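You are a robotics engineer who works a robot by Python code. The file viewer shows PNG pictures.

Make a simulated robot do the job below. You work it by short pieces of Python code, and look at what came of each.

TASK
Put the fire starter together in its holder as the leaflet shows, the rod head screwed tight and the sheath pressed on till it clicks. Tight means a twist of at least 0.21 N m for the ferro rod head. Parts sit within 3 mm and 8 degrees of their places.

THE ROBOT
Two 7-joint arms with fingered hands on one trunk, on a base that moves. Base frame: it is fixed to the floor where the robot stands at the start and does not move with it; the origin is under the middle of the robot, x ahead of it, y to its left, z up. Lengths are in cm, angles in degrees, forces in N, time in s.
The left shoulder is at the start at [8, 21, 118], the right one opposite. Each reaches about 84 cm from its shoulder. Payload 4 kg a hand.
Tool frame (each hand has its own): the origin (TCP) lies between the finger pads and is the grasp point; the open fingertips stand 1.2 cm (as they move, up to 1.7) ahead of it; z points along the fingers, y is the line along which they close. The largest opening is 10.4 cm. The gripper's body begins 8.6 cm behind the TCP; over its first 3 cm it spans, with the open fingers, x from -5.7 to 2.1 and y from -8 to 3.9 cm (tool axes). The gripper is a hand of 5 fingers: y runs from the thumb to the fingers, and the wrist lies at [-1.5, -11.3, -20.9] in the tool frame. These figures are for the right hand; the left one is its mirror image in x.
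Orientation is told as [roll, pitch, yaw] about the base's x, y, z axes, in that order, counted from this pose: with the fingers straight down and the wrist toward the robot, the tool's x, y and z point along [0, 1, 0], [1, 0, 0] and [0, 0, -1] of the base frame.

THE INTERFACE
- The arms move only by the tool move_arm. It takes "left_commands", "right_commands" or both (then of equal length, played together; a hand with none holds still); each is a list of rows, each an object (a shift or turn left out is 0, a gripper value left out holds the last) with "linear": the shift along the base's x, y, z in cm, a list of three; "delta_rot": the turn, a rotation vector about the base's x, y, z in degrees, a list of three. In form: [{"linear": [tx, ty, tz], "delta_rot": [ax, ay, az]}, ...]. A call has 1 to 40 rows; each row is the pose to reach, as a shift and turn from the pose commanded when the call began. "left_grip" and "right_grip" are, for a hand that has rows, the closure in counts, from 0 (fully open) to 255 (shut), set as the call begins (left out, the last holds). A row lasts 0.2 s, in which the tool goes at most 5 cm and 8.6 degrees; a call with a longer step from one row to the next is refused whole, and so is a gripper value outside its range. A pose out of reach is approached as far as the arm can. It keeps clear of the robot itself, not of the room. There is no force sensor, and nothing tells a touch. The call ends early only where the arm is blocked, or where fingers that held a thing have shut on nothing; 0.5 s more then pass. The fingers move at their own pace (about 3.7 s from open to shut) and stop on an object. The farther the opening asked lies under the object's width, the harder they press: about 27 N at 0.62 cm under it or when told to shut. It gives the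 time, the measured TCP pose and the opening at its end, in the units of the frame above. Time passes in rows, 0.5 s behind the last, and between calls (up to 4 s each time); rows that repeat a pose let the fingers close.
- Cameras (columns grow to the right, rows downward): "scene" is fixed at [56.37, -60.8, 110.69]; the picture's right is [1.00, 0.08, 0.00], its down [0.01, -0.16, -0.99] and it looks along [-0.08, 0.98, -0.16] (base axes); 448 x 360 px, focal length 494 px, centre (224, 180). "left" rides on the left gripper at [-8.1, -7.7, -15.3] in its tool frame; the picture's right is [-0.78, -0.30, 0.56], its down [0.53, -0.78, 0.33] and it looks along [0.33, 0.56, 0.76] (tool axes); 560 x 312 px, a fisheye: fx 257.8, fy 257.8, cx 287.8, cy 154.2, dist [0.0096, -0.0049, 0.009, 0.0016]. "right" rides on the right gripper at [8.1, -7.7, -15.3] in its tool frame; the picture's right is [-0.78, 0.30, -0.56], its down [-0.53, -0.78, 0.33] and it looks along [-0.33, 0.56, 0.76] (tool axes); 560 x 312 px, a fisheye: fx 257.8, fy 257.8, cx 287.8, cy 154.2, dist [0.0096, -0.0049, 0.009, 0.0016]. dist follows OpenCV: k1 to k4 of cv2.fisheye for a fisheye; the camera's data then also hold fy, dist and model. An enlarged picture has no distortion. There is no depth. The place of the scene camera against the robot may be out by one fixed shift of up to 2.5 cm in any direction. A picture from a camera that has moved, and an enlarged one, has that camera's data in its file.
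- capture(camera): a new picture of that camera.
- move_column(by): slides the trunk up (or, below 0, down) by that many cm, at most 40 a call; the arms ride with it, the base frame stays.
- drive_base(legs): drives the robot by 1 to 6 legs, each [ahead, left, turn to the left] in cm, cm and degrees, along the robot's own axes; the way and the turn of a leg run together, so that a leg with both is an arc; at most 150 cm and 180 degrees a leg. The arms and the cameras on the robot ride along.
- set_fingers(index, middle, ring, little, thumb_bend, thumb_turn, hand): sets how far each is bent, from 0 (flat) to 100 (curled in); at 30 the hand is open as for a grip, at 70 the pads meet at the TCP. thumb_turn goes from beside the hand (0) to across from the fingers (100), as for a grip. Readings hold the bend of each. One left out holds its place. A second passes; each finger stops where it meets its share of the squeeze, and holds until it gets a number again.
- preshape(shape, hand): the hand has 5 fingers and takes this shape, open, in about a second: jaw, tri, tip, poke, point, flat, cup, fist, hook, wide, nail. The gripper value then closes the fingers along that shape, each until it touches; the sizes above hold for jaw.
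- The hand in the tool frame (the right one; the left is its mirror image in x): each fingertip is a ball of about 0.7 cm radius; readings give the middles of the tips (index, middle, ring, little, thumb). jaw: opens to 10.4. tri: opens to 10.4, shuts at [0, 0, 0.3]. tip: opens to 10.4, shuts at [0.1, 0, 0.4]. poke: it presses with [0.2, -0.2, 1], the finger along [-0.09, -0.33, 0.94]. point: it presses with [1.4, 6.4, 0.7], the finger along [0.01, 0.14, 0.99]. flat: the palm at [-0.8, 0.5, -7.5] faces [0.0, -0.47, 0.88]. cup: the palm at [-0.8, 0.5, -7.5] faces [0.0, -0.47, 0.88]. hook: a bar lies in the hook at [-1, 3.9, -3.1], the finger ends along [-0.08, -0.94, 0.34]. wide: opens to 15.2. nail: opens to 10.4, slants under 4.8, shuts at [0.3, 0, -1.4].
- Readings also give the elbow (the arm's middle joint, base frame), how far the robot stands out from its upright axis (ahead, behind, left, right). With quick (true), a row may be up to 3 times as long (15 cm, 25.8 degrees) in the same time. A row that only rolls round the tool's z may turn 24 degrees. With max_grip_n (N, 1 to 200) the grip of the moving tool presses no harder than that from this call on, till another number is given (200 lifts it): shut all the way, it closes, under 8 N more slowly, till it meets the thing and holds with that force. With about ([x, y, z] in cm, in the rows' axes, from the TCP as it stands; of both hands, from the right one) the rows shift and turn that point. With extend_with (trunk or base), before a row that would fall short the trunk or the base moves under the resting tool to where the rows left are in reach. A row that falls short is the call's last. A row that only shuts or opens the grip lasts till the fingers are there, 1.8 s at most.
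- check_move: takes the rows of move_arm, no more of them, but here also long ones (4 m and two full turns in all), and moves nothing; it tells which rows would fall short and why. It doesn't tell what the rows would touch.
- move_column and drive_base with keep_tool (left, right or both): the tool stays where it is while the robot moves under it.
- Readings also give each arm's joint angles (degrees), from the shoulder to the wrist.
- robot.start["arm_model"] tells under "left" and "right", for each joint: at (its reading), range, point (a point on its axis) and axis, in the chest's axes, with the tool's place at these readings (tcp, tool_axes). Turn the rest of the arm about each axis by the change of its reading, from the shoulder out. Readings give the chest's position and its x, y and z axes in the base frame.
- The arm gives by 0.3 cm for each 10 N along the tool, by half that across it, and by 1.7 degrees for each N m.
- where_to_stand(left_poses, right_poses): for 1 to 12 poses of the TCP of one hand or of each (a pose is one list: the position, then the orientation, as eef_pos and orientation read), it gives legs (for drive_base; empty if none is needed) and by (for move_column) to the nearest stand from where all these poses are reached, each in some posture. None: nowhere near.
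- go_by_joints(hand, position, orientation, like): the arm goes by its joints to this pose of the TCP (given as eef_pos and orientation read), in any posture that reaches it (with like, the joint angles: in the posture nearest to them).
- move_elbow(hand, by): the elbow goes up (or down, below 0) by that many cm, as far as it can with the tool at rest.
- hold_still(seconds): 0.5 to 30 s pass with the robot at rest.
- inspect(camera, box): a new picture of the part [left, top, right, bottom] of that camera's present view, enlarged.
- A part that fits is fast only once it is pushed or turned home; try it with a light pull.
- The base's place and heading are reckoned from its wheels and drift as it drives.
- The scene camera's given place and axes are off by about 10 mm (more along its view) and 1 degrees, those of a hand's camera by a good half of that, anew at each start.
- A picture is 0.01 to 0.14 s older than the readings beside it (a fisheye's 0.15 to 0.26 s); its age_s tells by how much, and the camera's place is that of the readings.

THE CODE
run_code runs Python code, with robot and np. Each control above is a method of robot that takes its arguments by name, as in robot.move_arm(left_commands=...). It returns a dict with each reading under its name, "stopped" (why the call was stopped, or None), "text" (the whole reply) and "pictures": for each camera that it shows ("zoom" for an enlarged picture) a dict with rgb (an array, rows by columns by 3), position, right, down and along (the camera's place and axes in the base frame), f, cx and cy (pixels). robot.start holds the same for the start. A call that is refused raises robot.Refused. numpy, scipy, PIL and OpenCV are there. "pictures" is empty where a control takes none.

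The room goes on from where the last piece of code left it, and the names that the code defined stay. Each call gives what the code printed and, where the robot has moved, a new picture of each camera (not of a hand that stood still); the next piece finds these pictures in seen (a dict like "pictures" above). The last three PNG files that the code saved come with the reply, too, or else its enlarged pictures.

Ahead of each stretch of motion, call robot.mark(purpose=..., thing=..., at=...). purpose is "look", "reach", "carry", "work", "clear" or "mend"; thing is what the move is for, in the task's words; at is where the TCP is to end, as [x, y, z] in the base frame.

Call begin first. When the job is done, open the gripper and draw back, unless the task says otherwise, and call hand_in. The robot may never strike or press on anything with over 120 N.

Request:
begin()

```text
The code runs in /workdir/runs/start0.
t: 0.0
left_eef_pos: [42.95, 39.28, 106.61]
left_orientation: [-0.1, 0.1, 0.1]
left_finger_gap: 10.38
left_shape: jaw
left_bend: [30.0, 30.0, 30.0, 30.0, 30.0, 97.0]
left_fingertips: [[-0.65, 5.82, 0.32], [1.19, 5.92, 0.39], [2.81, 6.08, 0.04], [4.29, 5.74, -1.86], [-0.02, -5.86, 0.25]]
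left_joint angles: [62.2, 57.8, -26.5, 108.2, 51.9, -115.4, 1.9]
left_elbow: [18.5, 43.06, 100.47]
right_eef_pos: [42.49, -5.33, 107.97]
right_orientation: [-0.1, 0.2, 0.0]
right_finger_gap: 10.36
right_shape: jaw
right_bend: [30.0, 30.0, 30.0, 30.0, 30.0, 97.0]
right_fingertips: [[0.58, 5.88, 0.32], [-1.08, 5.86, 0.47], [-2.74, 5.91, 0.06], [-4.34, 5.76, -1.88], [-0.04, -5.86, 0.21]]
right_joint angles: [-62.0, 63.1, 33.8, 114.6, -58.0, -115.3, -16.9]
right_elbow: [18.86, 2.23, 102.9]
trunk travel left (down, up): [-55.5, 28.5]
robot x, y, heading: [-0.34, 0.02, 0.3]
stands out: [50.6, 27.0, 50.2, 29.6]
chest position: [0.35, 0.18, 118.01]
chest axes: [[1.0, 0.0, -0.0021], [0.0, 1.0, -0.0016], [0.0021, 0.0016, 1.0]]
at 0 s; pictures: scene, right, left
```

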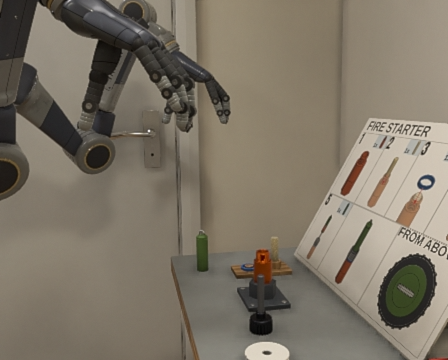

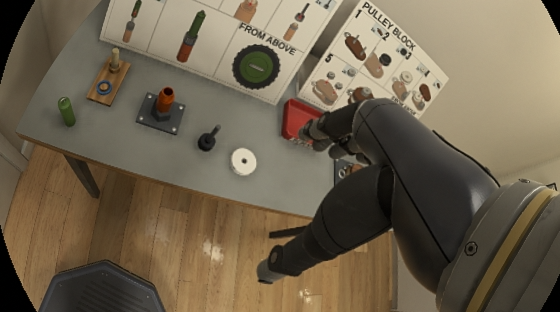

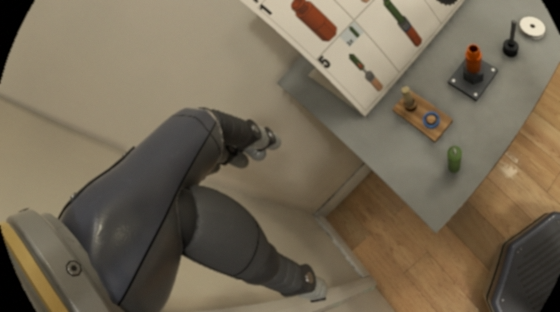

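```python
from PIL import Image
import cv2
print(robot.start.keys())
for k,v in robot.start['pictures'].items():
    print(k,{a:b for a,b in v.items() if a!='rgb'})
print(robot.start['arm_model'])
def zoom(cam,box,name):
    r=robot.inspect(camera=cam,box=box)
    p=r['pictures']['zoom']
    Image.fromarray(p['rgb']).save(name)
    return p
z1=zoom('scene',[290,105,448,360],'a.png')
z2=zoom('scene',[180,210,330,360],'b.png')
z3=zoom('right',[90,0,350,110],'c.png')
print({a:b for a,b in z1.items() if a!='rgb'}, z1['rgb'].shape)
```

```text
dict_keys(['stopped', 'text', 't', 'left_eef_pos', 'left_orientation', 'left_finger_gap', 'left_shape', 'left_bend', 'left_fingertips', 'left_joint angles', 'left_elbow', 'right_eef_pos', 'right_orientation', 'right_finger_gap', 'right_shape', 'right_bend', 'right_fingertips', 'right_joint angles', 'right_elbow', 'trunk travel left (down, up)', 'robot x, y, heading', 'stands out', 'chest position', 'chest axes', 'pictures', 'arm_model'])
scene {'position': array([ 56.37, -60.8 , 110.69]), 'right': array([0.9968, 0.08  , 0.    ]), 'down': array([ 0.013 , -0.1617, -0.9868]), 'along': array([-0.079 ,  0.9836, -0.1622]), 'f': 494.5, 'cx': 224.0, 'cy': 180.0, 'age_s': 0.093}
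right {'position': array([ 34.77,   2.9 , 123.4 ]), 'right': array([ 0.2967, -0.7753,  0.5577]), 'down': array([-0.7768, -0.5355, -0.3314]), 'along': array([ 0.5555, -0.3349, -0.7612]), 'f': 257.8, 'cx': 287.8, 'cy': 154.2, 'fy': 257.8, 'dist': array([ 0.0096, -0.0049,  0.009 ,  0.0016]), 'model': 'fisheye', 'age_s': 0.232}
left {'position': array([ 35.26,  31.1 , 121.89]), 'right': array([-0.2964, -0.7766, -0.5559]), 'down': array([-0.7776,  0.5342, -0.3316]), 'along': array([ 0.5545,  0.334 , -0.7622]), 'f': 257.8, 'cx': 287.8, 'cy': 154.2, 'fy': 257.8, 'dist': array([ 0.0096, -0.0049,  0.009 ,  0.0016]), 'model': 'fisheye', 'age_s': 0.245}
{'left': {'at': [62.19, 57.76, -26.51, 108.24, 51.89, -115.36, 1.94], 'range': [[-107.0, 107.0], [-66.0, 124.0], [-147.0, 147.0], [2.0, 147.0], [-164.0, 164.0], [-115.0, 115.0], [-172.0, 172.0]], 'point': [[7.74, 20.8, 7.06], [7.75, 20.81, 0.06], [11.31, 27.55, -4.72], [18.39, 42.85, -17.4], [21.68, 40.99, -8.35], [31.09, 40.33, 9.74], [35.32, 40.34, 4.16]], 'axis': [[-0.0021, -0.0016, 1.0], [0.8845, -0.4665, 0.0011], [-0.3957, -0.749, 0.5314], [0.6812, -0.6275, -0.3772], [-0.4612, 0.0323, -0.8867], [-0.0269, -0.9994, -0.0224], [-0.6039, -0.0016, 0.797]], 'slides': [False, False, False, False, False, False, False], 'tcp': [42.49, 38.87, -11.16], 'tool_axes': [[0.0, 1.0, 0.002], [1.0, 0.0, 0.0026], [0.0026, 0.002, -1.0]]}, 'right': {'at': [-62.02, 63.1, 33.77, 114.62, -57.99, -115.33, -16.89], 'range': [[-107.0, 107.0], [-66.0, 124.0], [-147.0, 147.0], [2.0, 147.0], [-164.0, 164.0], [-115.0, 115.0], [-172.0, 172.0]], 'point': [[7.74, -21.2, 6.99], [7.75, -21.19, -0.01], [11.53, -14.1, -4.06], [19.0, 2.32, -15.0], [21.82, -1.72, -6.52], [30.6, -7.11, 11.08], [34.83, -7.1, 5.5]], 'axis': [[0.0021, 0.0016, -1.0], [0.8831, -0.4692, 0.0011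], [0.4194, 0.7882, -0.4503], [0.6171, -0.6114, -0.4954], [0.4306, -0.2646, 0.8629], [-0.2314, -0.9565, -0.1778], [0.6043, 0.0019, -0.7968]], 'slides': [False, False, False, False, False, False, False], 'tcp': [42.01, -5.56, -9.8], 'tool_axes': [[0.0, 1.0, 0.0023], [1.0, 0.0, 0.0031], [0.0031, 0.0023, -1.0]]}}
{'position': array([ 56.37, -60.8 , 110.69]), 'right': array([0.9968, 0.08  , 0.    ]), 'down': array([ 0.013 , -0.1617, -0.9868]), 'along': array([-0.079 ,  0.9836, -0.1622]), 'f': 698.2, 'cx': 131.8, 'cy': 105.9, 'age_s': 0.093} (360, 448, 3)
at 0 s; pictures: a.png, b.png, c.png
```

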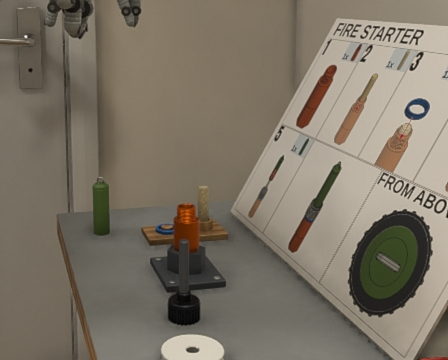

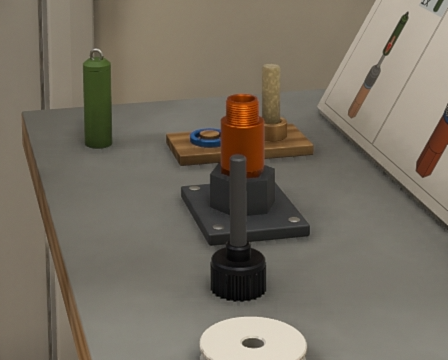

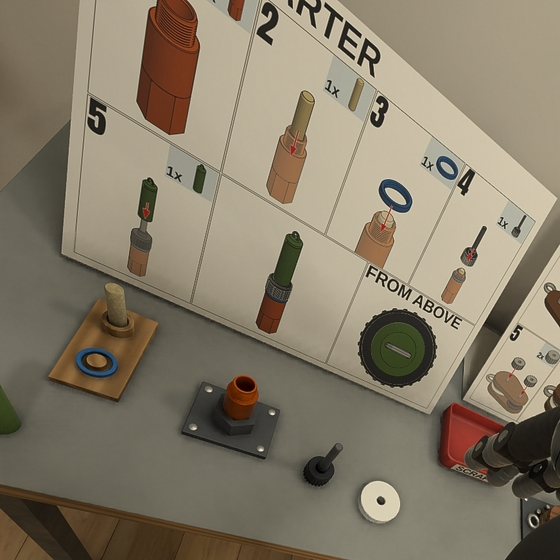

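```python
z=zoom('right',[215,0,275,40],'a.png')
z=zoom('right',[270,0,330,50],'b.png')
z=zoom('right',[100,0,220,65],'c.png')
```

```text
at 0 s; pictures: a.png, b.png, c.png
```

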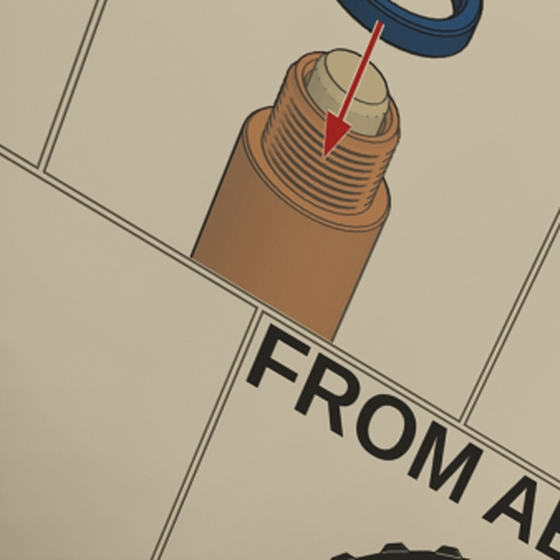

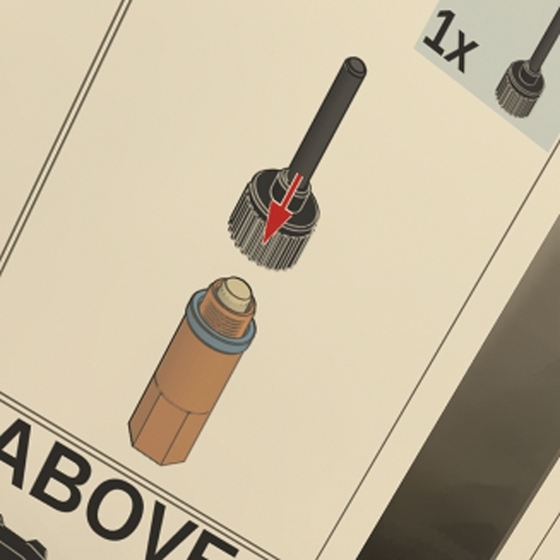

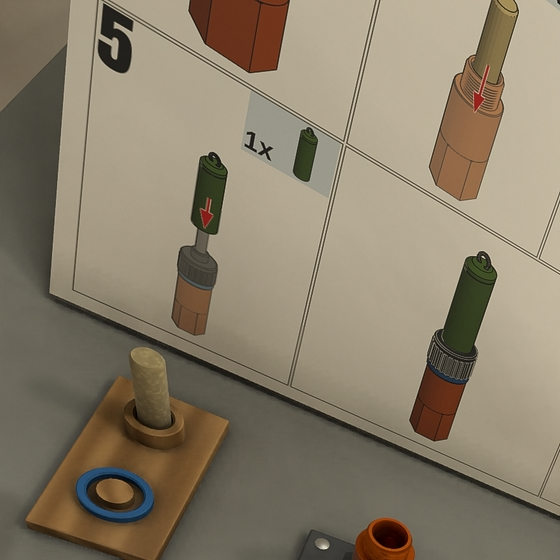

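```python
S1=zoom('scene',[225,228,300,288],'a.png')
S2=zoom('scene',[225,275,300,340],'b.png')
S3=zoom('scene',[170,220,240,280],'c.png')
```

```text
at 0 s; pictures: a.png, b.png, c.png
```

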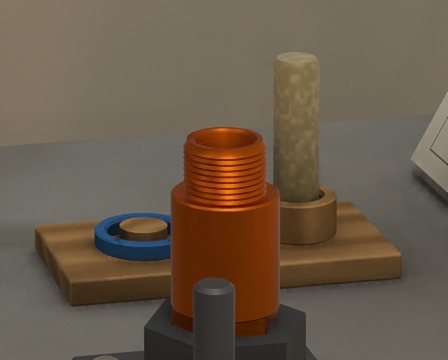

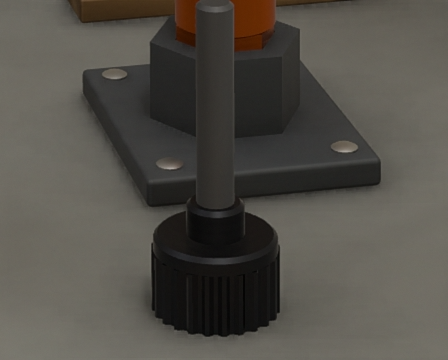

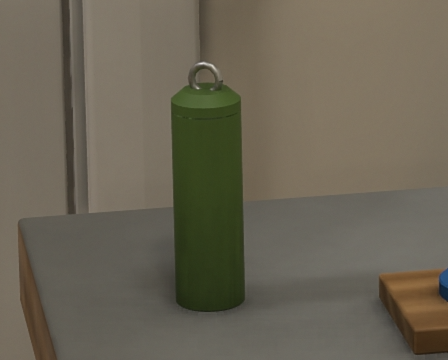

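```python
R1=zoom('right',[75,40,145,110],'a.png')
R2=zoom('right',[130,75,230,165],'b.png')
R3=zoom('right',[40,85,95,135],'c.png')
```

```text
at 0 s; pictures: a.png, b.png, c.png
```

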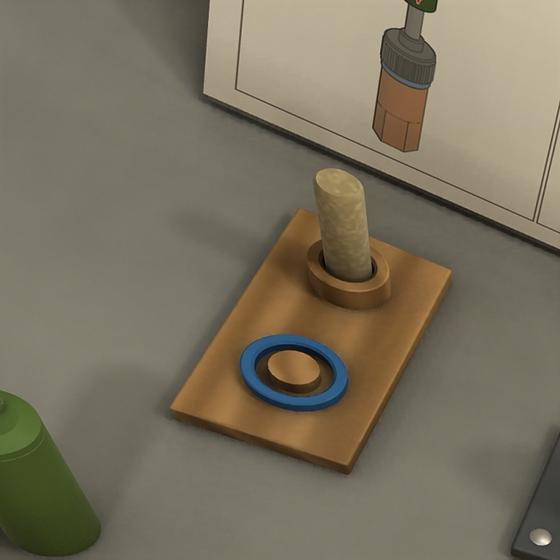

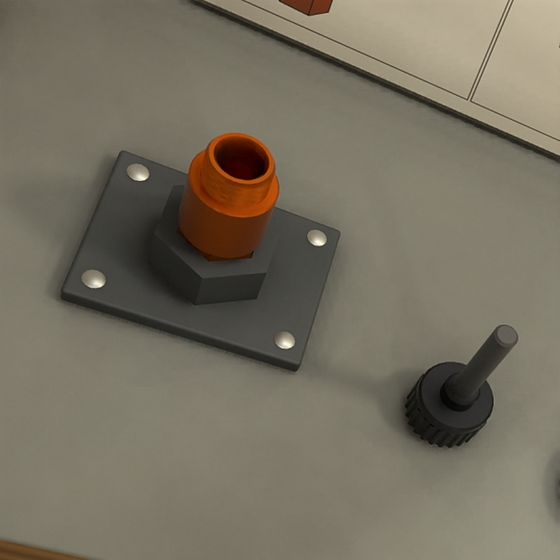

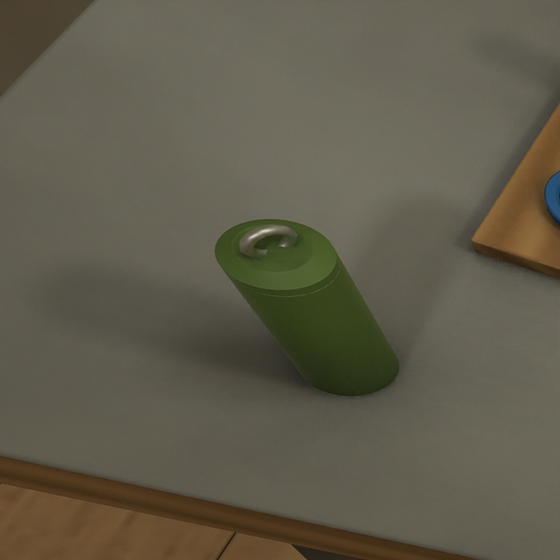

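```python
L1=zoom('left',[388,78,458,148],'a.png')
L2=zoom('left',[440,10,535,105],'b.png')
L3=zoom('left',[428,132,480,184],'c.png')
```

```text
at 0 s; pictures: a.png, b.png, c.png
```

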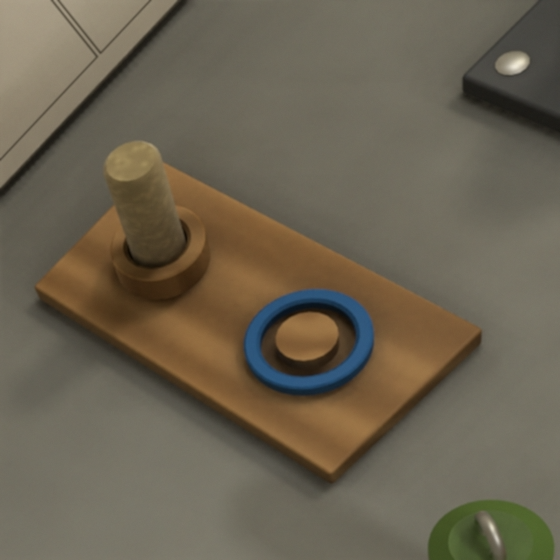

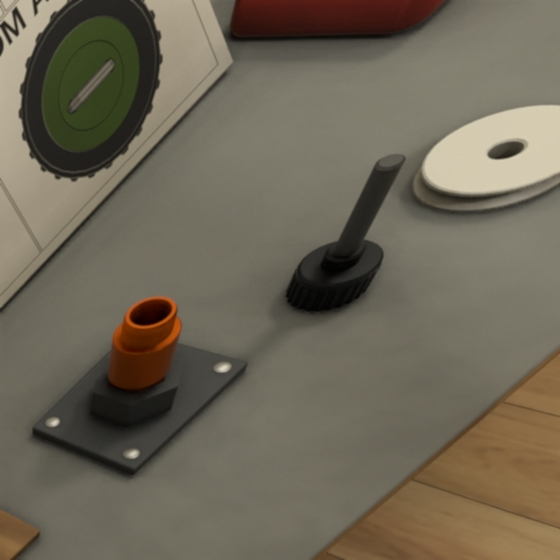

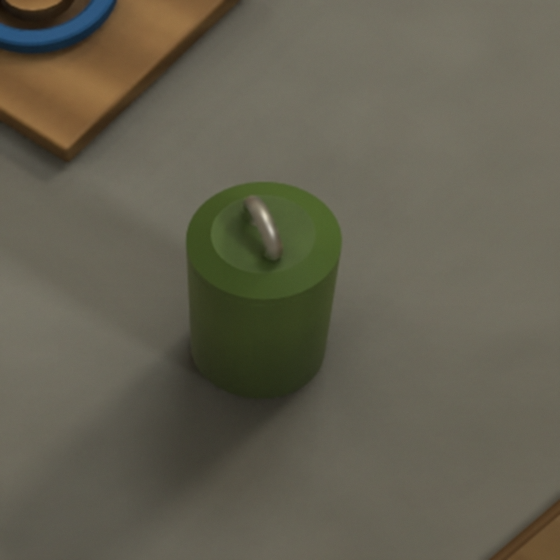

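```python
np.set_printoptions(precision=3,suppress=True,linewidth=150)
def meta(p): return {a:b for a,b in p.items() if a!='rgb'}
print(meta(R1),meta(L1),meta(S1),sep='\n')
def ray(p,u,v):
    x=(u-p['cx'])/p['f']; y=(v-p['cy'])/p.get('fy',p['f'])
    if p.get('model')=='fisheye':
        td=np.hypot(x,y); t=td; k=p['dist']
        for i in range(20):
            t=td/(1+k[0]*t**2+k[1]*t**4+k[2]*t**6+k[3]*t**8)
        d=np.array([np.sin(t)*x/td,np.sin(t)*y/td,np.cos(t)])
    else: d=np.array([x,y,1.])
    d=d[0]*p['right']+d[1]*p['down']+d[2]*p['along']
    return np.array(p['position']),d/np.linalg.norm(d)
def tri(obs):
    A=np.zeros((3,3));b=np.zeros(3);rs=[ray(*o) for o in obs]
    for o,d in rs:
        M=np.eye(3)-np.outer(d,d);A+=M;b+=M@o
    X=np.linalg.solve(A,b)
    return X,[round(float(np.linalg.norm(np.cross(X-o,d))),2) for o,d in rs]
F={
'body_top':[(S1,226,139),(R2,241,158),(L2,152,313)],
'tinder_top':[(S1,296,59),(R1,338,183),(L1,133,161)],
'peg_top':[(S1,144,227),(R1,293,369),(L1,307,336)],
'rod_top':[(S1,214,285),(R2,506,336),(L2,390,163)],
'sheath_loop':[(S3,205,65),(R3,265,231),(L3,264,221)],
'board_c1':[(S1,68,283),(R1,350,467),(L1,481,331)],
'board_c2':[(S1,35,226),(R1,170,409),(L1,332,474)],
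'board_c3':[(S1,401,257),(R1,452,270),(L1,165,162)],
'rivet_nr':[(S2,169,163),(R2,284,340),(L2,222,367)],
'rivet_nl':[(S2,114,74),(R2,93,279),(L2,132,454)],
}
for k,o in F.items():
    print(k,*tri(o),'| RL',*tri(o[1:]),'| SR',*tri(o[:2]))
```

```text
{'position': array([ 34.77,   2.9 , 123.4 ]), 'right': array([ 0.297, -0.775,  0.558]), 'down': array([-0.777, -0.535, -0.331]), 'along': array([ 0.555, -0.335, -0.761]), 'f': 1019.3, 'cx': 1195.0, 'cy': 698.7, 'age_s': 0.232}
{'position': array([ 35.26,  31.1 , 121.89]), 'right': array([-0.296, -0.777, -0.556]), 'down': array([-0.778,  0.534, -0.332]), 'along': array([ 0.554,  0.334, -0.762]), 'f': 1430.3, 'cx': -584.8, 'cy': 553.8, 'age_s': 0.245}
{'position': array([ 56.37, -60.8 , 110.69]), 'right': array([0.997, 0.08 , 0.   ]), 'down': array([ 0.013, -0.162, -0.987]), 'along': array([-0.079,  0.984, -0.162]), 'f': 2954.1, 'cx': -6.0, 'cy': -285.9, 'age_s': 0.093}
body_top [56.562 10.368 88.328] [0.11, 0.48, 0.37] | RL [56.689 10.352 88.224] [0.42, 0.42] | SR [56.683 10.251 88.506] [0.28, 0.28]
tinder_top [58.586 23.382 86.611] [0.13, 0.38, 0.32] | RL [58.939 23.44  86.117] [0.3, 0.3] | SR [58.6   23.023 86.893] [0.16, 0.16]
peg_top [54.152 22.109 81.751] [0.12, 0.4, 0.39] | RL [54.428 22.148 81.148] [0.34, 0.34] | SR [54.231 21.732 82.075] [0.13, 0.13]
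rod_top [56.384  0.388 88.259] [0.18, 0.57, 0.39] | RL [56.451  0.416 88.323] [0.48, 0.48] | SR [56.539  0.335 88.396] [0.37, 0.37]
sheath_loop [45.765 23.322 87.545] [0.15, 0.55, 0.5] | RL [45.949 23.378 87.015] [0.49, 0.49] | SR [45.949 22.836 87.907] [0.22, 0.22]
board_c1 [52.168 18.935 81.139] [0.16, 0.53, 0.46] | RL [52.509 18.941 80.387] [0.43, 0.43] | SR [52.273 18.481 81.541] [0.21, 0.21]
board_c2 [50.826 23.693 81.104] [0.15, 0.47, 0.46] | RL [51.084 23.758 80.376] [0.4, 0.4] | SR [50.954 23.223 81.49 ] [0.12, 0.12]
board_c3 [61.591 21.652 81.248] [0.09, 0.43, 0.43] | RL [61.871 21.677 80.797] [0.41, 0.41] | SR [61.675 21.367 81.544] [0.17, 0.17]
rivet_nr [55.199  6.68  81.469] [0.12, 0.53, 0.42] | RL [55.364  6.635 81.264] [0.47, 0.47] | SR [55.346  6.527 81.688] [0.31, 0.31]
rivet_nl [53.455 12.785 81.361] [0.09, 0.52, 0.47] | RL [53.646 12.742 80.991] [0.48, 0.48] | SR [53.611 12.545 81.641] [0.25, 0.25]
at 0 s; pictures: none, as the robot has not moved
```

```python
H1=zoom('scene',[150,60,250,140],'a.png')
H2=zoom('left',[205,100,305,180],'b.png')
H3=zoom('right',[280,95,360,165],'c.png')
st=robot.start
def rowto(hand,pos,rv=(0,0,0)):
    return {'linear':list(map(float,np.array(pos)-np.array(st[hand+'_eef_pos']))),'delta_rot':list(map(float,rv))}
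for hand in ['left','right']:
  for sgn in [1,-1]:
    rows=[rowto(hand,[56.6,10.4,88.5])]+[rowto(hand,[56.6,10.4,88.5],(0,0,sgn*a)) for a in range(15,181,15)]
    r=robot.check_move(**{hand+'_commands':rows})
    print(hand,sgn,r['text'])
```

```text
left 1 left hand would fall short: row 11, 12, 13 (row 11: joint 3, 4, 6 at its end (1 is at the shoulder); short by 0.1 cm and 8.0 degrees; no clear posture reaches the last pose from here; it does with the base 10.0 cm ahead and 0.0 to the left; it does with the tool turned by [0.0, -15.0, 0.0] degrees about the base axes; with extend_with the robot looks for a place from which the rows are in reach)
left fingertips at the last pose, as now bent (base frame): [[50.7, 10.8, 88.2], [50.6, 9.1, 88.1], [50.5, 7.4, 88.5], [50.8, 5.9, 90.4], [62.4, 10.2, 88.3]]
left -1 left hand would fall short: row 12, 13 (row 12: joint 4 at its end (1 is at the shoulder); short by 0.2 cm and 15.0 degrees; no clear posture reaches the last pose from here; it does with the base 10.0 cm ahead and 0.0 to the left; it does with the tool turned by [0.0, -15.0, 0.0] degrees about the base axes; with extend_with the robot looks for a place from which the rows are in reach)
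left fingertips at the last pose, as now bent (base frame): [[50.7, 10.8, 88.2], [50.6, 9.1, 88.1], [50.5, 7.4, 88.5], [50.8, 5.9, 90.4], [62.4, 10.2, 88.3]]
right 1 right hand would fall short: row 10, 11, 12, 13 (row 10: joint 4 at its end (1 is at the shoulder); short by 0.2 cm and 16.0 degrees; no clear posture reaches the last pose from here; it does with the base 20.0 cm ahead and 0.0 to the left; with extend_with the robot looks for a place from which the rows are in reach)
right fingertips at the last pose, as now bent (base frame): [[50.7, 9.8, 88.3], [50.6, 11.5, 88.2], [50.6, 13.2, 88.6], [50.8, 14.7, 90.5], [62.4, 10.4, 88.4]]
right -1 right hand would fall short: row 6, 7, 8, 9, 10, 11, 12, 13 (row 6: joint 4 at its end (1 is at the shoulder); short by 0.1 cm and 7.0 degrees; no clear posture reaches the last pose from here; it does with the base 20.0 cm ahead and 0.0 to the left; with extend_with the robot looks for a place from which the rows are in reach)
right fingertips at the last pose, as now bent (base frame): [[50.7, 9.8, 88.3], [50.6, 11.5, 88.2], [50.6, 13.2, 88.6], [50.8, 14.7, 90.5], [62.4, 10.4, 88.4]]
at 0 s; pictures: scene, a.png, b.png, c.png
```

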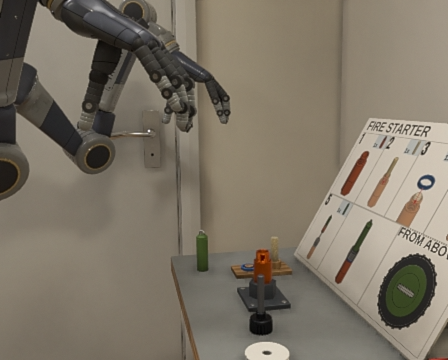

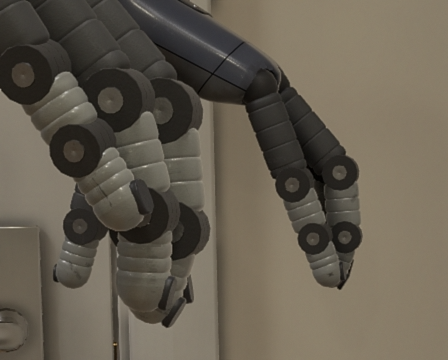

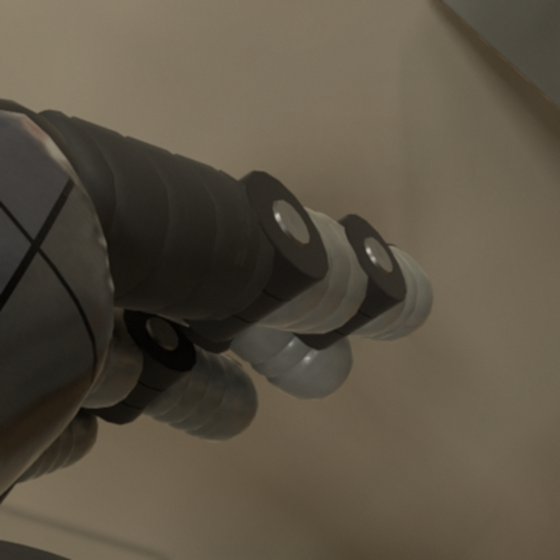

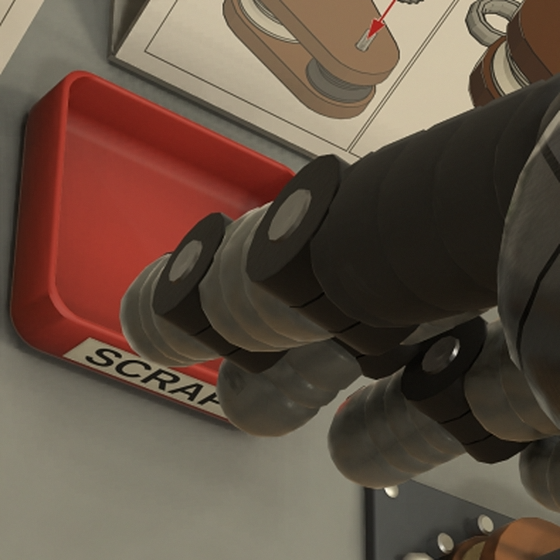

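```python
H4=zoom('scene',[155,85,235,140],'a.png')
H5=zoom('left',[280,255,340,312],'b.png')
H6=zoom('right',[240,240,300,300],'c.png')
for k,o in {'leaf_bl':[(robot.start['pictures']['scene'],294,254),(R1,203,93),(robot.start['pictures']['left'],364,113)]}.items(): print(k,tri(o))
def onz(p,u,v,z):
    o,d=ray(p,u,v); return o+d*(z-o[2])/d[2]
print(onz(z3,432,413,80.7))
o,d=ray(robot.start['pictures']['scene'],369,118)
for y in [28,31,34]: print(o+d*(y-o[1])/d[1])
```

```text
leaf_bl (array([62.559, 31.259, 81.247]), [0.13, 0.22, 0.2])
[75.853 -8.921 80.7  ]
[ 74.665  28.    107.364]
[ 75.283  31.    107.252]
[ 75.901  34.    107.14 ]
at 0 s; pictures: a.png, b.png, c.png
```

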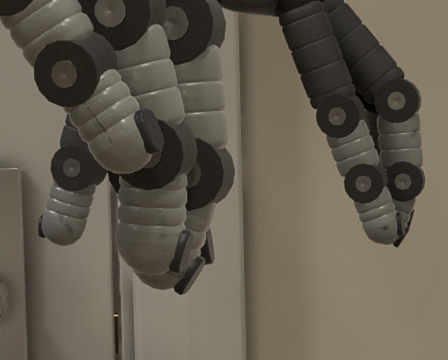

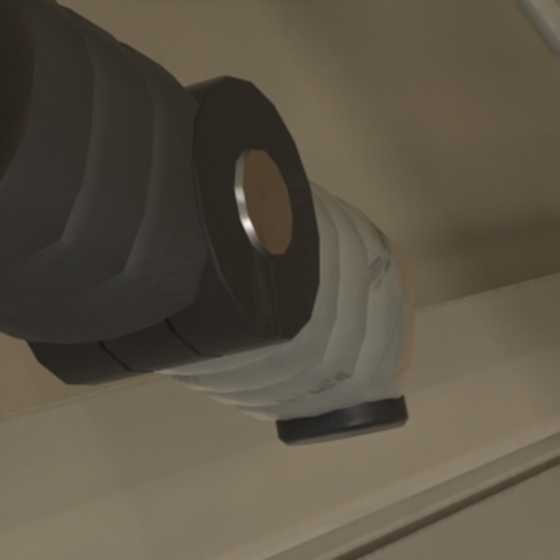

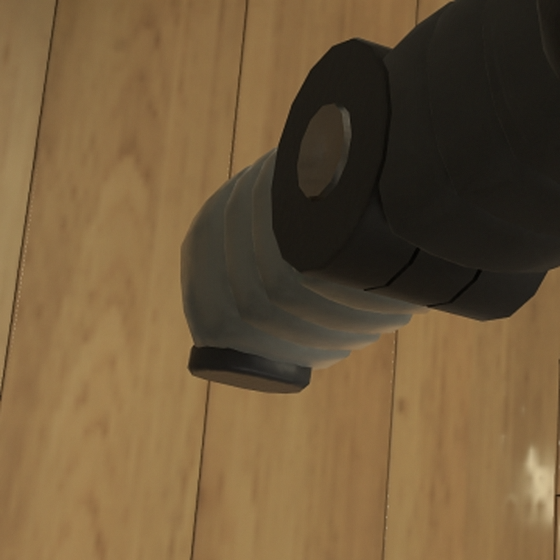

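```python
from scipy.spatial.transform import Rotation as Rot
from scipy.optimize import least_squares
T0=np.array([[0,1,0],[1,0,0],[0,0,-1.]]).T
def toolR(o): return Rot.from_euler('xyz',o,degrees=True).as_matrix()@T0
def tips(r,hand):
    return np.array(r[hand+'_eef_pos'])+np.array(r[hand+'_fingertips'])@toolR(r[hand+'_orientation']).T
def camR(p): return np.array([p['right'],p['down'],p['along']])
def proj(p,X,e=None):
    c=(np.atleast_2d(X)-p['position'])@camR(p).T
    if e is not None: c=Rot.from_rotvec(np.radians(e[3:])).apply(c-e[:3])
    if p.get('model')=='fisheye':
        rr=np.hypot(c[:,0],c[:,1]); t=np.arctan2(rr,c[:,2]);k=p['dist']
        td=t*(1+k[0]*t**2+k[1]*t**4+k[2]*t**6+k[3]*t**8)
        uv=c[:,:2]*(td/rr)[:,None]
    else: uv=c[:,:2]/c[:,2:]
    return uv*p['f']+[p['cx'],p['cy']]
def ball(p,X,r=0.7):
    d=X-p['position'];d/=np.linalg.norm(d);a=np.cross(d,[0.1,0.2,1]);a/=np.linalg.norm(a);b=np.cross(d,a)
    t=np.linspace(0,2*np.pi,60)
    return X+r*(np.outer(np.cos(t),a)+np.outer(np.sin(t),b))
def circ(X,r,n=(0,0,1)):
    n=np.array(n,float);n/=np.linalg.norm(n);a=np.cross(n,[0,1,0.01]);a/=np.linalg.norm(a);b=np.cross(n,a)
    t=np.linspace(0,2*np.pi,60)
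    return np.array(X)+r*(np.outer(np.cos(t),a)+np.outer(np.sin(t),b))
def over(p,curves,name,e=None,s=2,gamma=0.75):
    im=cv2.resize(p['rgb'],None,fx=s,fy=s,interpolation=cv2.INTER_CUBIC)
    im=np.ascontiguousarray((255*(im/255.)**gamma).astype(np.uint8))
    for c in curves:
        uv=proj(p,c,e)*s-0.5
        cv2.polylines(im,[np.round(uv*16).astype(np.int32)],False,(0,255,255),1,cv2.LINE_AA,4)
    Image.fromarray(im).save(name)
tl=tips(st,'left');tr=tips(st,'right')
over(H4,[ball(H4,x) for x in list(tl)+list(tr)],'a.png')
over(H2,[ball(H2,x) for x in tl],'b.png',s=1)
over(H5,[ball(H5,x) for x in tl],'c.png',s=1)
```

```text
at 0 s; pictures: a.png, b.png, c.png
```

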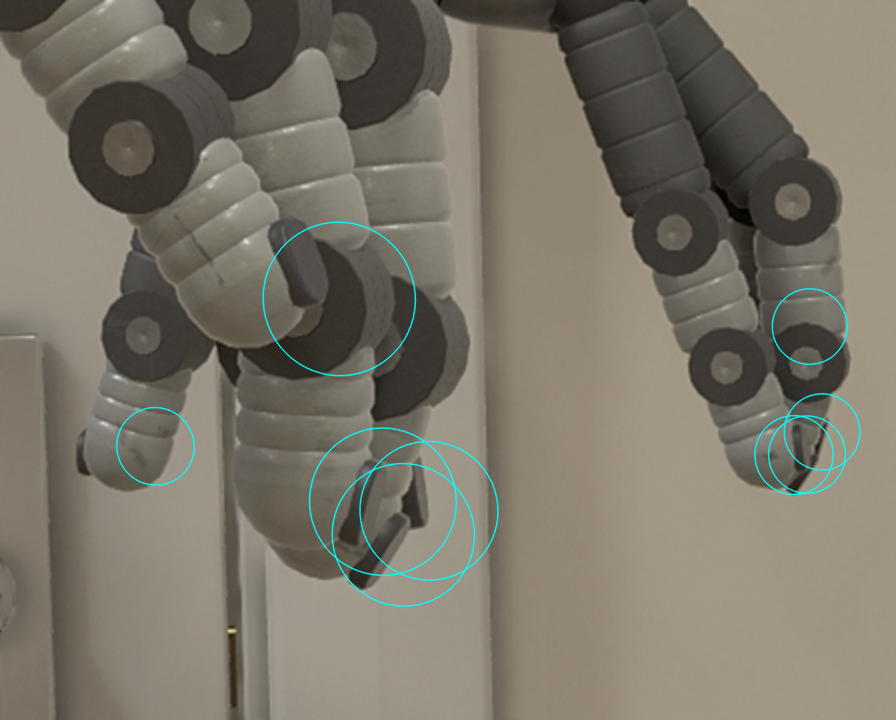

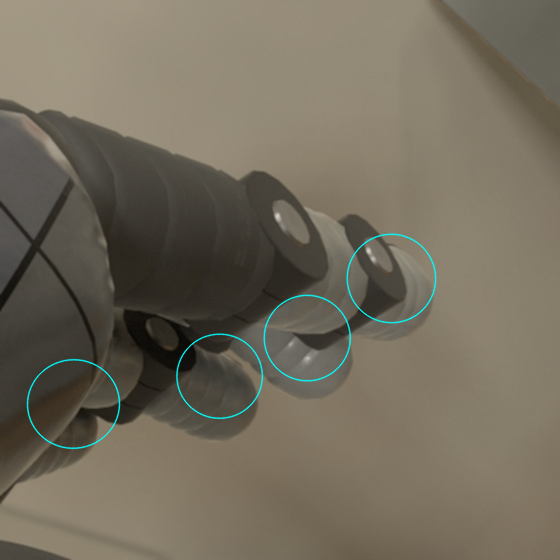

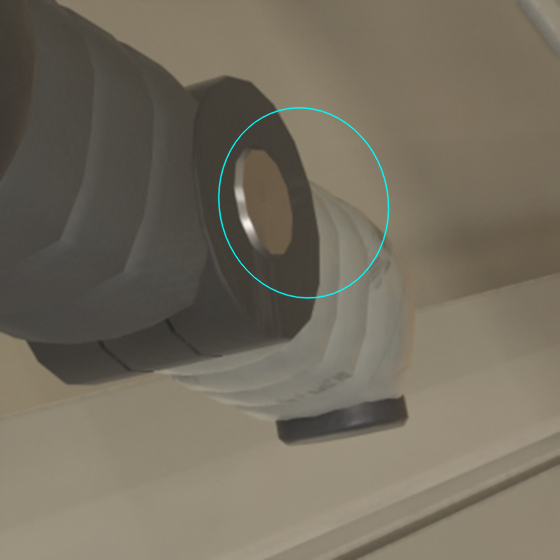

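```python
for p in [S1,S2,S3,H1,H4,z1,z2]: p['cam']='scene'
for p in [R1,R2,R3,H3,H6,z3]: p['cam']='right'
for p in [L1,L2,L3,H2,H5]: p['cam']='left'
for k,p in st['pictures'].items(): p['cam']=k
KN=[(H4,63,224.5,tl[4],3),(H4,381.5,225,tl[0],3),(H4,124,142,tr[3],8),(H4,153,240.5,tr[2],6),(H4,164.5,254.5,tr[1],6),
(H2,387,295,tl[0],6),(H2,308,355,tl[1],6),(H2,216,397,tl[2],6),(H5,322,305,tl[4],20),
(H3,176,311,tr[0],8),(H3,276,381,tr[1],8),(H3,383,433,tr[2],8),(H6,271,268,tr[4],20)]
F['l_pip']=[(H4,337,116),(H2,291,220)]
F['l_dip']=[(H4,363,184),(H2,377,253)]
F['l_th']=[(H4,71.5,168),(H5,268,201)]
F['rivet_fr']=[(S2,344,147),(R2,317,237)]
F['rivet_fl']=[(R2,138,172),(L2,53,422),(L1,512,62)]
CAMS=['scene','right','left']
def BA(F,KN,verbose=True):
    names=list(F)
    x0=np.concatenate([np.zeros(18)]+[tri(F[k])[0] for k in names])
    sig=np.array([1.5,1.5,2,0.8,0.8,0.8]+[.4,.4,.6,.45,.45,.45]*2)
    def res(x):
        E={c:x[6*i:6*i+6] for i,c in enumerate(CAMS)}
        out=[x[:18]/sig]
        for j,k in enumerate(names):
            X=x[18+3*j:21+3*j]
            for p,u,v in F[k]: out.append((proj(p,X,E[p['cam']])[0]-[u,v])/1.5)
        for p,u,v,X,s in KN: out.append((proj(p,X,E[p['cam']])[0]-[u,v])/s)
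        return np.concatenate(out)
    s=least_squares(res,x0,loss='soft_l1')
    C=np.linalg.inv(s.jac.T@s.jac);sd=np.sqrt(np.diag(C))
    E={c:s.x[6*i:6*i+6] for i,c in enumerate(CAMS)}
    P={k:s.x[18+3*j:21+3*j] for j,k in enumerate(names)}
    if verbose:
        for i,c in enumerate(CAMS): print(c,E[c],sd[6*i:6*i+6])
        for j,k in enumerate(names): print(k,P[k],sd[18+3*j:21+3*j],[np.round(proj(p,P[k],E[p['cam']])[0]-[u,v],1).tolist() for p,u,v in F[k]])
        print([np.round(proj(p,X,E[p['cam']])[0]-[u,v],1).tolist() for p,u,v,X,s_ in KN])
    return E,P
E,P=BA(F,KN)
```

```text
scene [ 1.083  0.583 -0.811 -0.221  0.352 -0.644] [0.176 0.18  0.571 0.119 0.118 0.296]
right [-0.381  0.468 -0.255  0.163  0.276 -0.948] [0.157 0.135 0.193 0.297 0.307 0.166]
left [-0.011 -0.285  0.905 -0.05   0.112  0.06 ] [0.11  0.118 0.12  0.295 0.262 0.164]
body_top [57.008 10.752 87.709] [0.14  0.088 0.176] [[-0.7, 0.0], [0.7, -0.1], [-1.0, 0.1]]
tinder_top [59.006 23.817 86.15 ] [0.148 0.084 0.189] [[-0.0, -0.5], [0.4, 0.7], [-0.4, 0.2]]
peg_top [54.51  22.562 81.296] [0.154 0.091 0.21 ] [[-0.3, -0.2], [1.6, -1.1], [0.1, 1.2]]
rod_top [56.831  0.647 87.521] [0.147 0.112 0.187] [[-0.0, 0.3], [-0.2, -1.2], [0.7, 0.1]]
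sheath_loop [46.038 23.78  87.247] [0.113 0.08  0.155] [[0.1, 0.7], [-1.7, 1.2], [-0.2, -1.8]]
board_c1 [52.503 19.412 80.647] [0.158 0.094 0.212] [[2.0, 0.5], [-2.6, -1.2], [2.0, -0.0]]
board_c2 [51.138 24.154 80.709] [0.149 0.09  0.209] [[-0.7, 0.3], [0.3, -0.8], [-0.0, 0.0]]
board_c3 [62.033 22.076 80.667] [0.189 0.115 0.232] [[-1.0, 0.1], [0.1, 3.1], [-3.0, -1.1]]
rivet_nr [55.564  7.05  80.76 ] [0.165 0.105 0.226] [[0.4, -0.2], [0.2, -0.0], [0.6, 1.1]]
rivet_nl [53.806 13.213 80.766] [0.157 0.095 0.217] [[-0.1, -0.1], [0.2, 0.2], [-0.3, 0.1]]
l_pip [ 47.365  37.675 110.191] [0.078 0.079 0.074] [[0.1, -0.1], [0.0, 0.0]]
l_dip [ 48.259  37.895 107.794] [0.078 0.078 0.08 ] [[0.6, -0.6], [0.2, 0.2]]
l_th [ 37.612  38.287 108.443] [0.067 0.089 0.092] [[-0.0, 0.0], [-0.0, -0.0]]
rivet_fr [60.203  8.361 80.763] [0.183 0.113 0.235] [[0.4, -0.2], [-0.3, 0.7]]
rivet_fl [58.483 14.524 80.817] [0.177 0.095 0.245] [[0.5, -0.8], [-0.5, -0.2], [0.5, 0.6]]
[[1.3, 0.2], [-1.3, 0.0], [3.8, -3.1], [-0.7, -1.3], [-0.4, 1.6], [4.8, -0.1], [-3.8, 1.3], [-2.8, -1.4], [-1.5, -4.9], [3.5, 0.3], [-8.5, 4.3], [-3.2, 4.0], [19.6, -13.5]]
at 0 s; pictures: none, as the robot has not moved
```

```python
def fix(p,e=None):
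    if e is None: e=E[p['cam']]
    R=camR(p);q=dict(p)
    q['position']=p['position']+R.T@e[:3]
    R2_=Rot.from_rotvec(np.radians(e[3:])).as_matrix()@R
    q['right'],q['down'],q['along']=R2_
    return q
B=P['body_top'];Tn=P['tinder_top'];Pg=P['peg_top'];Rd=P['rod_top']
ringc=tri([(fix(R1),294,370),(fix(L1),309.5,339.5)]);print('ring',ringc)
print('sheath',tri([(fix(S3),206,99),(fix(R3),276,254),(fix(L3),264,241)]))
print('sheath bottom',onz(fix(S3),210,297,80.0),onz(fix(R3),346,362,80.0))
print('head top',tri([(fix(S2),216,238),(fix(R2),456,395)]))
Z=np.array([0,0,1.])
Rg=ringc[0]
cur=[circ(B,0.97),circ(B,0.8),circ(B-1.45*Z,1.35),circ(Tn-0.1*Z,0.65),circ(Rg,1.42),circ(Rg,1.05),circ(Rg-0.35*Z,1.42),circ(Pg,0.69),
 circ(Rd-0.1*Z,0.42),circ([*Rd[:2],80.0],1.4),circ([*Rd[:2],81.7],1.35),circ([*Rd[:2],82.5],0.62)]
over(fix(S1),cur,'a.png');over(fix(S2),cur,'b.png');over(fix(R1),cur,'c.png')
```

```text
ring (array([54.447, 22.544, 81.237]), [0.0, 0.0])
sheath (array([46.024, 23.786, 86.222]), [0.02, 0.01, 0.01])
sheath bottom [46.028 23.898 80.   ] [46.047 23.905 80.   ]
head top (array([56.874,  0.687, 81.621]), [0.02, 0.02])
at 0 s; pictures: a.png, b.png, c.png
```

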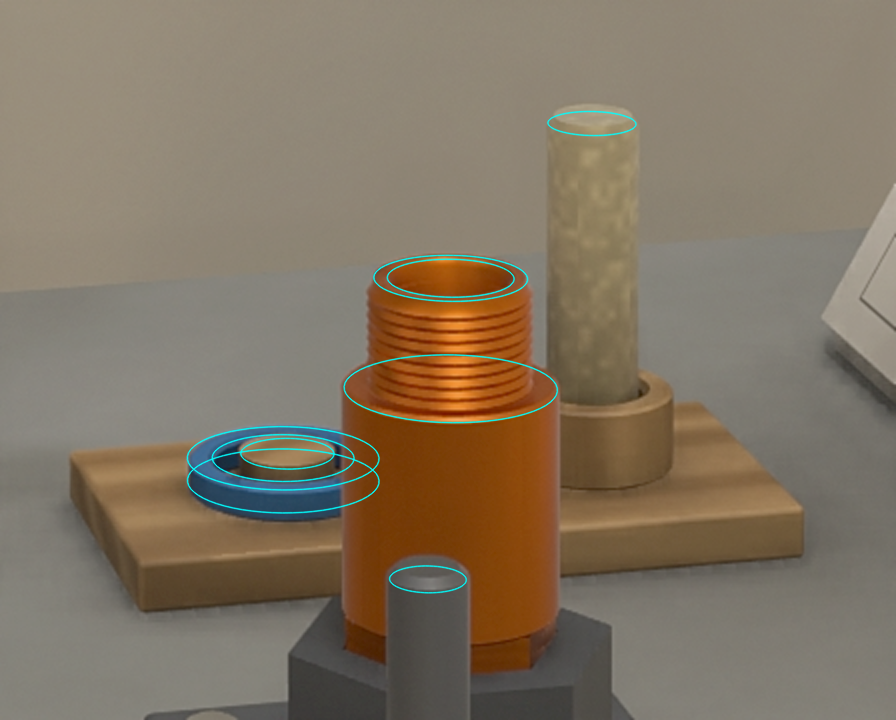

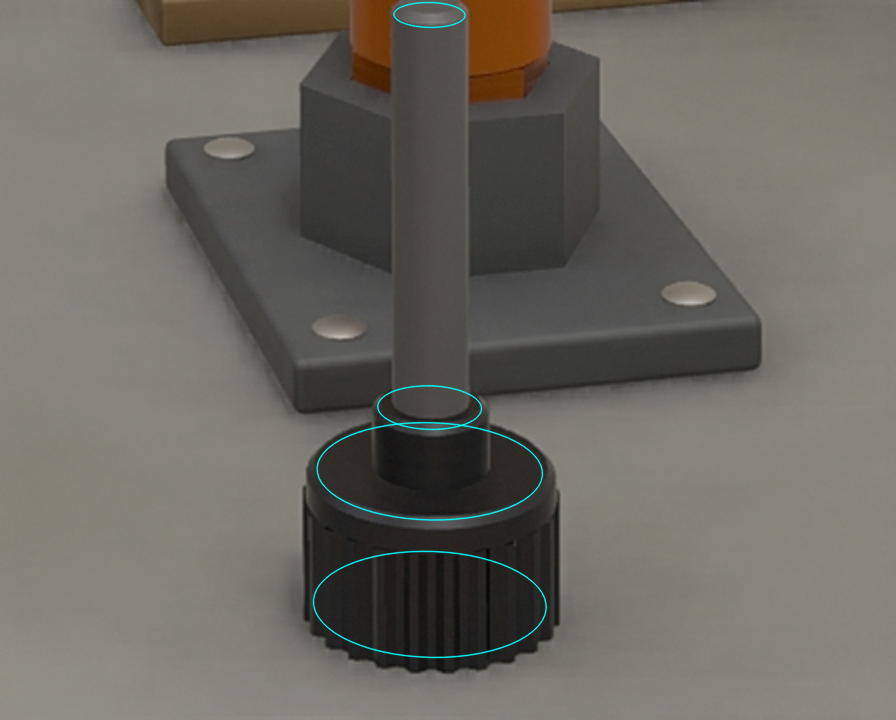

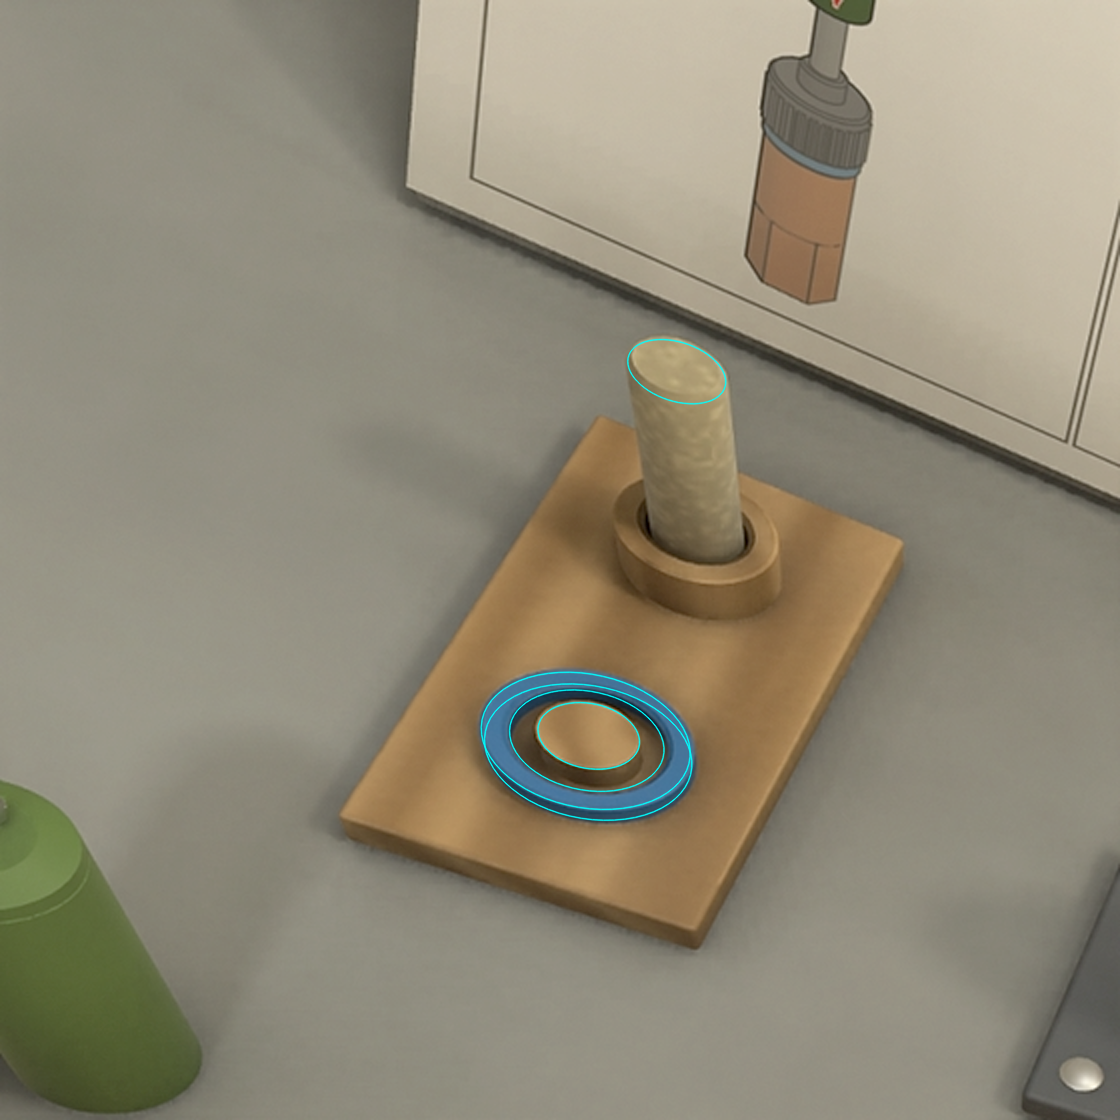

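```python
from scipy.interpolate import CubicSpline, BSpline
cmd={'left':[np.array(st['left_eef_pos'],float),Rot.identity()],'right':[np.array(st['right_eef_pos'],float),Rot.identity()]}
last=dict(st)
def show(r,hand='left'):
    global last
    last=r
    print('t',r['t'],'stopped',r['stopped'],'| pos',r[hand+'_eef_pos'],'ori',r[hand+'_orientation'],'gap',r[hand+'_finger_gap'])
    print(' cmd',cmd[hand][0],cmd[hand][1].as_euler('xyz',degrees=True),'joints',r[hand+'_joint angles'],'chest',r['chest position'])
    print(' tips',r[hand+'_fingertips'],'bend',r[hand+'_bend'])
def mkrows(poses,hand='left'):
    p0,R0=cmd[hand]
    return [{'linear':[float(a) for a in (np.array(p)-p0)],'delta_rot':[float(a) for a in (R*R0.inv()).as_rotvec(degrees=True)]} for p,R in poses]
def play(poses,hand='left',grip=None,quiet=False,**kw):
    global last
    a={hand+'_commands':mkrows(poses,hand)}
    if grip is not None: a[hand+'_grip']=int(round(grip))
    r=robot.move_arm(**a,**kw)
    cmd[hand]=[np.array(poses[-1][0],float),poses[-1][1]]
    last=r
    if not quiet: show(r,hand)
    if r['stopped']: print('STOPPED',r['text'])
    return r
def eul(o): return Rot.from_euler('xyz',o,degrees=True)
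def path(ctrl,ori=None,hand='left',v=3.5,w=7.0,nmin=2):
    # Bezier curve from the commanded pose through control points, eased at both ends
    p0,R0=cmd[hand];R1=R0 if ori is None else (ori if isinstance(ori,Rot) else eul(ori))
    C=np.array([p0]+[np.array(c,float) for c in ctrl]);n=len(C)-1
    from scipy.special import comb
    t=np.linspace(0,1,400)
    Q=sum(comb(n,i)*np.outer(t**i*(1-t)**(n-i),C[i]) for i in range(n+1))
    s=np.r_[0,np.cumsum(np.linalg.norm(np.diff(Q,axis=0),axis=1))]
    rv=(R1*R0.inv()).as_rotvec(degrees=True)
    N=int(max(nmin,np.ceil(1.5*s[-1]/v),np.ceil(1.5*np.linalg.norm(rv)/w)))
    out=[]
    for k in range(1,N+1):
        u=k/N;u=3*u*u-2*u**3
        p=np.array([np.interp(u*s[-1],s,Q[:,j]) for j in range(3)]) if s[-1]>1e-6 else C[-1]
        out.append((p,Rot.from_rotvec(rv*u,degrees=True)*R0))
    return out
def cnt(gap): return 255*(1-gap/10.4)
robot.mark(purpose='reach',thing='tinder stick',at=[59.0,23.8,85.9])
r=robot.preshape(shape='tri',hand='left');show(r);print(r['text'])
```

```text
t 0.9 stopped None | pos [42.96, 39.28, 106.62] ori [-0.1, 0.1, 0.1] gap 10.19
 cmd [ 42.95  39.28 106.61] [0. 0. 0.] joints [62.1, 57.8, -26.5, 108.1, 51.9, -115.4, 2.0] chest [0.34, 0.18, 118.01]
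 tips [[-0.81, 5.79, 0.29], [0.87, 5.88, 0.45], [2.48, -0.74, -4.98], [3.62, -1.02, -5.61], [-0.02, -5.86, 0.25]] bend [31.0, 30.0, 92.0, 92.0, 30.0, 97.0]
t: 0.9
left_eef_pos: [42.96, 39.28, 106.62]
left_orientation: [-0.1, 0.1, 0.1]
left_finger_gap: 10.19
left_shape: tri
left_bend: [31.0, 30.0, 92.0, 92.0, 30.0, 97.0]
left_fingertips: [[-0.81, 5.79, 0.29], [0.87, 5.88, 0.45], [2.48, -0.74, -4.98], [3.62, -1.02, -5.61], [-0.02, -5.86, 0.25]]
left_joint angles: [62.1, 57.8, -26.5, 108.1, 51.9, -115.4, 2.0]
left_elbow: [18.5, 43.06, 100.47]
right_eef_pos: [42.51, -5.33, 107.92]
right_orientation: [-0.1, 0.2, 0.0]
right_finger_gap: 10.36
right_shape: jaw
right_bend: [30.0, 30.0, 30.0, 30.0, 30.0, 97.0]
right_fingertips: [[0.58, 5.88, 0.32], [-1.08, 5.86, 0.47], [-2.74, 5.91, 0.06], [-4.34, 5.76, -1.88], [-0.04, -5.86, 0.21]]
right_joint angles: [-62.0, 63.0, 33.8, 114.5, -58.0, -115.3, -16.9]
right_elbow: [19.54, 2.63, 102.98]
trunk travel left (down, up): [-55.5, 28.5]
robot x, y, heading: [-0.34, 0.02, 0.3]
stands out: [50.6, 27.0, 50.2, 29.6]
chest position: [0.34, 0.18, 118.01]
chest axes: [[1.0, 0.0, -0.002], [0.0, 1.0, -0.0016], [0.002, 0.0016, 1.0]]
at 1 s; pictures: scene
```

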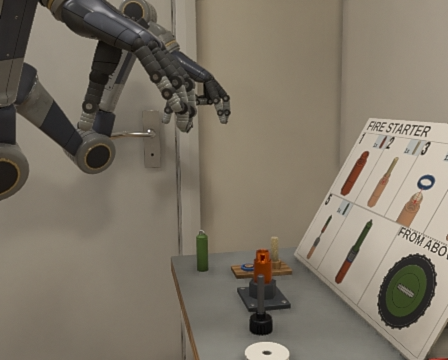

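```python
g=np.array([58.85,23.82,85.9])
robot.mark(purpose='reach',thing='tinder stick',at=g.tolist())
r=play(path([[54,28,103],[58.85,23.82,98],g],v=3.5),grip=cnt(3.4))
def look(cam,X,half,name=None,curves=(),s=1,gamma=0.8):
    p=robot.capture(camera=cam)['pictures'][cam];p['cam']=cam
    uv=proj(fix(p),X)[0];h,w=p['rgb'].shape[:2]
    hx=half;hy=half*(360/448 if cam=='scene' else 1)
    u=np.clip(uv[0],hx,w-hx);v=np.clip(uv[1],hy,h-hy)
    z=robot.inspect(camera=cam,box=[int(round(u-hx)),int(round(v-hy)),int(round(u+hx)),int(round(v+hy))])['pictures']['zoom'];z['cam']=cam
    if name: over(fix(z),curves,name,s=s,gamma=gamma)
    return z
tl=tips(r,'left')
A={}
for c,n,h in [('scene','a.png',37),('right','b.png',35),('left','c.png',55)]:
    A[c]=look(c,Tn-1.5*Z,h)
    over(fix(A[c]),[ball(A[c],tl[i]) for i in (0,1,4)]+[circ(Tn-0.1*Z,0.675),circ(Pg,0.69),circ(B,0.8)],n,s=2 if c=='scene' else 1.5)
```

```text
t 5.0 stopped None | pos [58.85, 23.74, 85.82] ori [-0.1, 0.1, 0.1] gap 3.09
 cmd [58.85 23.82 85.9 ] [0. 0. 0.] joints [43.1, 44.2, -58.1, 86.5, 26.2, -74.1, 20.1] chest [0.38, 0.13, 117.99]
 tips [[-0.78, 2.44, 0.42], [0.94, 2.45, 0.41], [2.52, -0.67, -5.56], [3.65, -0.81, -6.13], [-0.11, -2.59, 0.29]] bend [56.0, 57.0, 95.0, 96.0, 58.0, 100.0]
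at 5 s; pictures: scene, left, a.png, b.png, c.png
```

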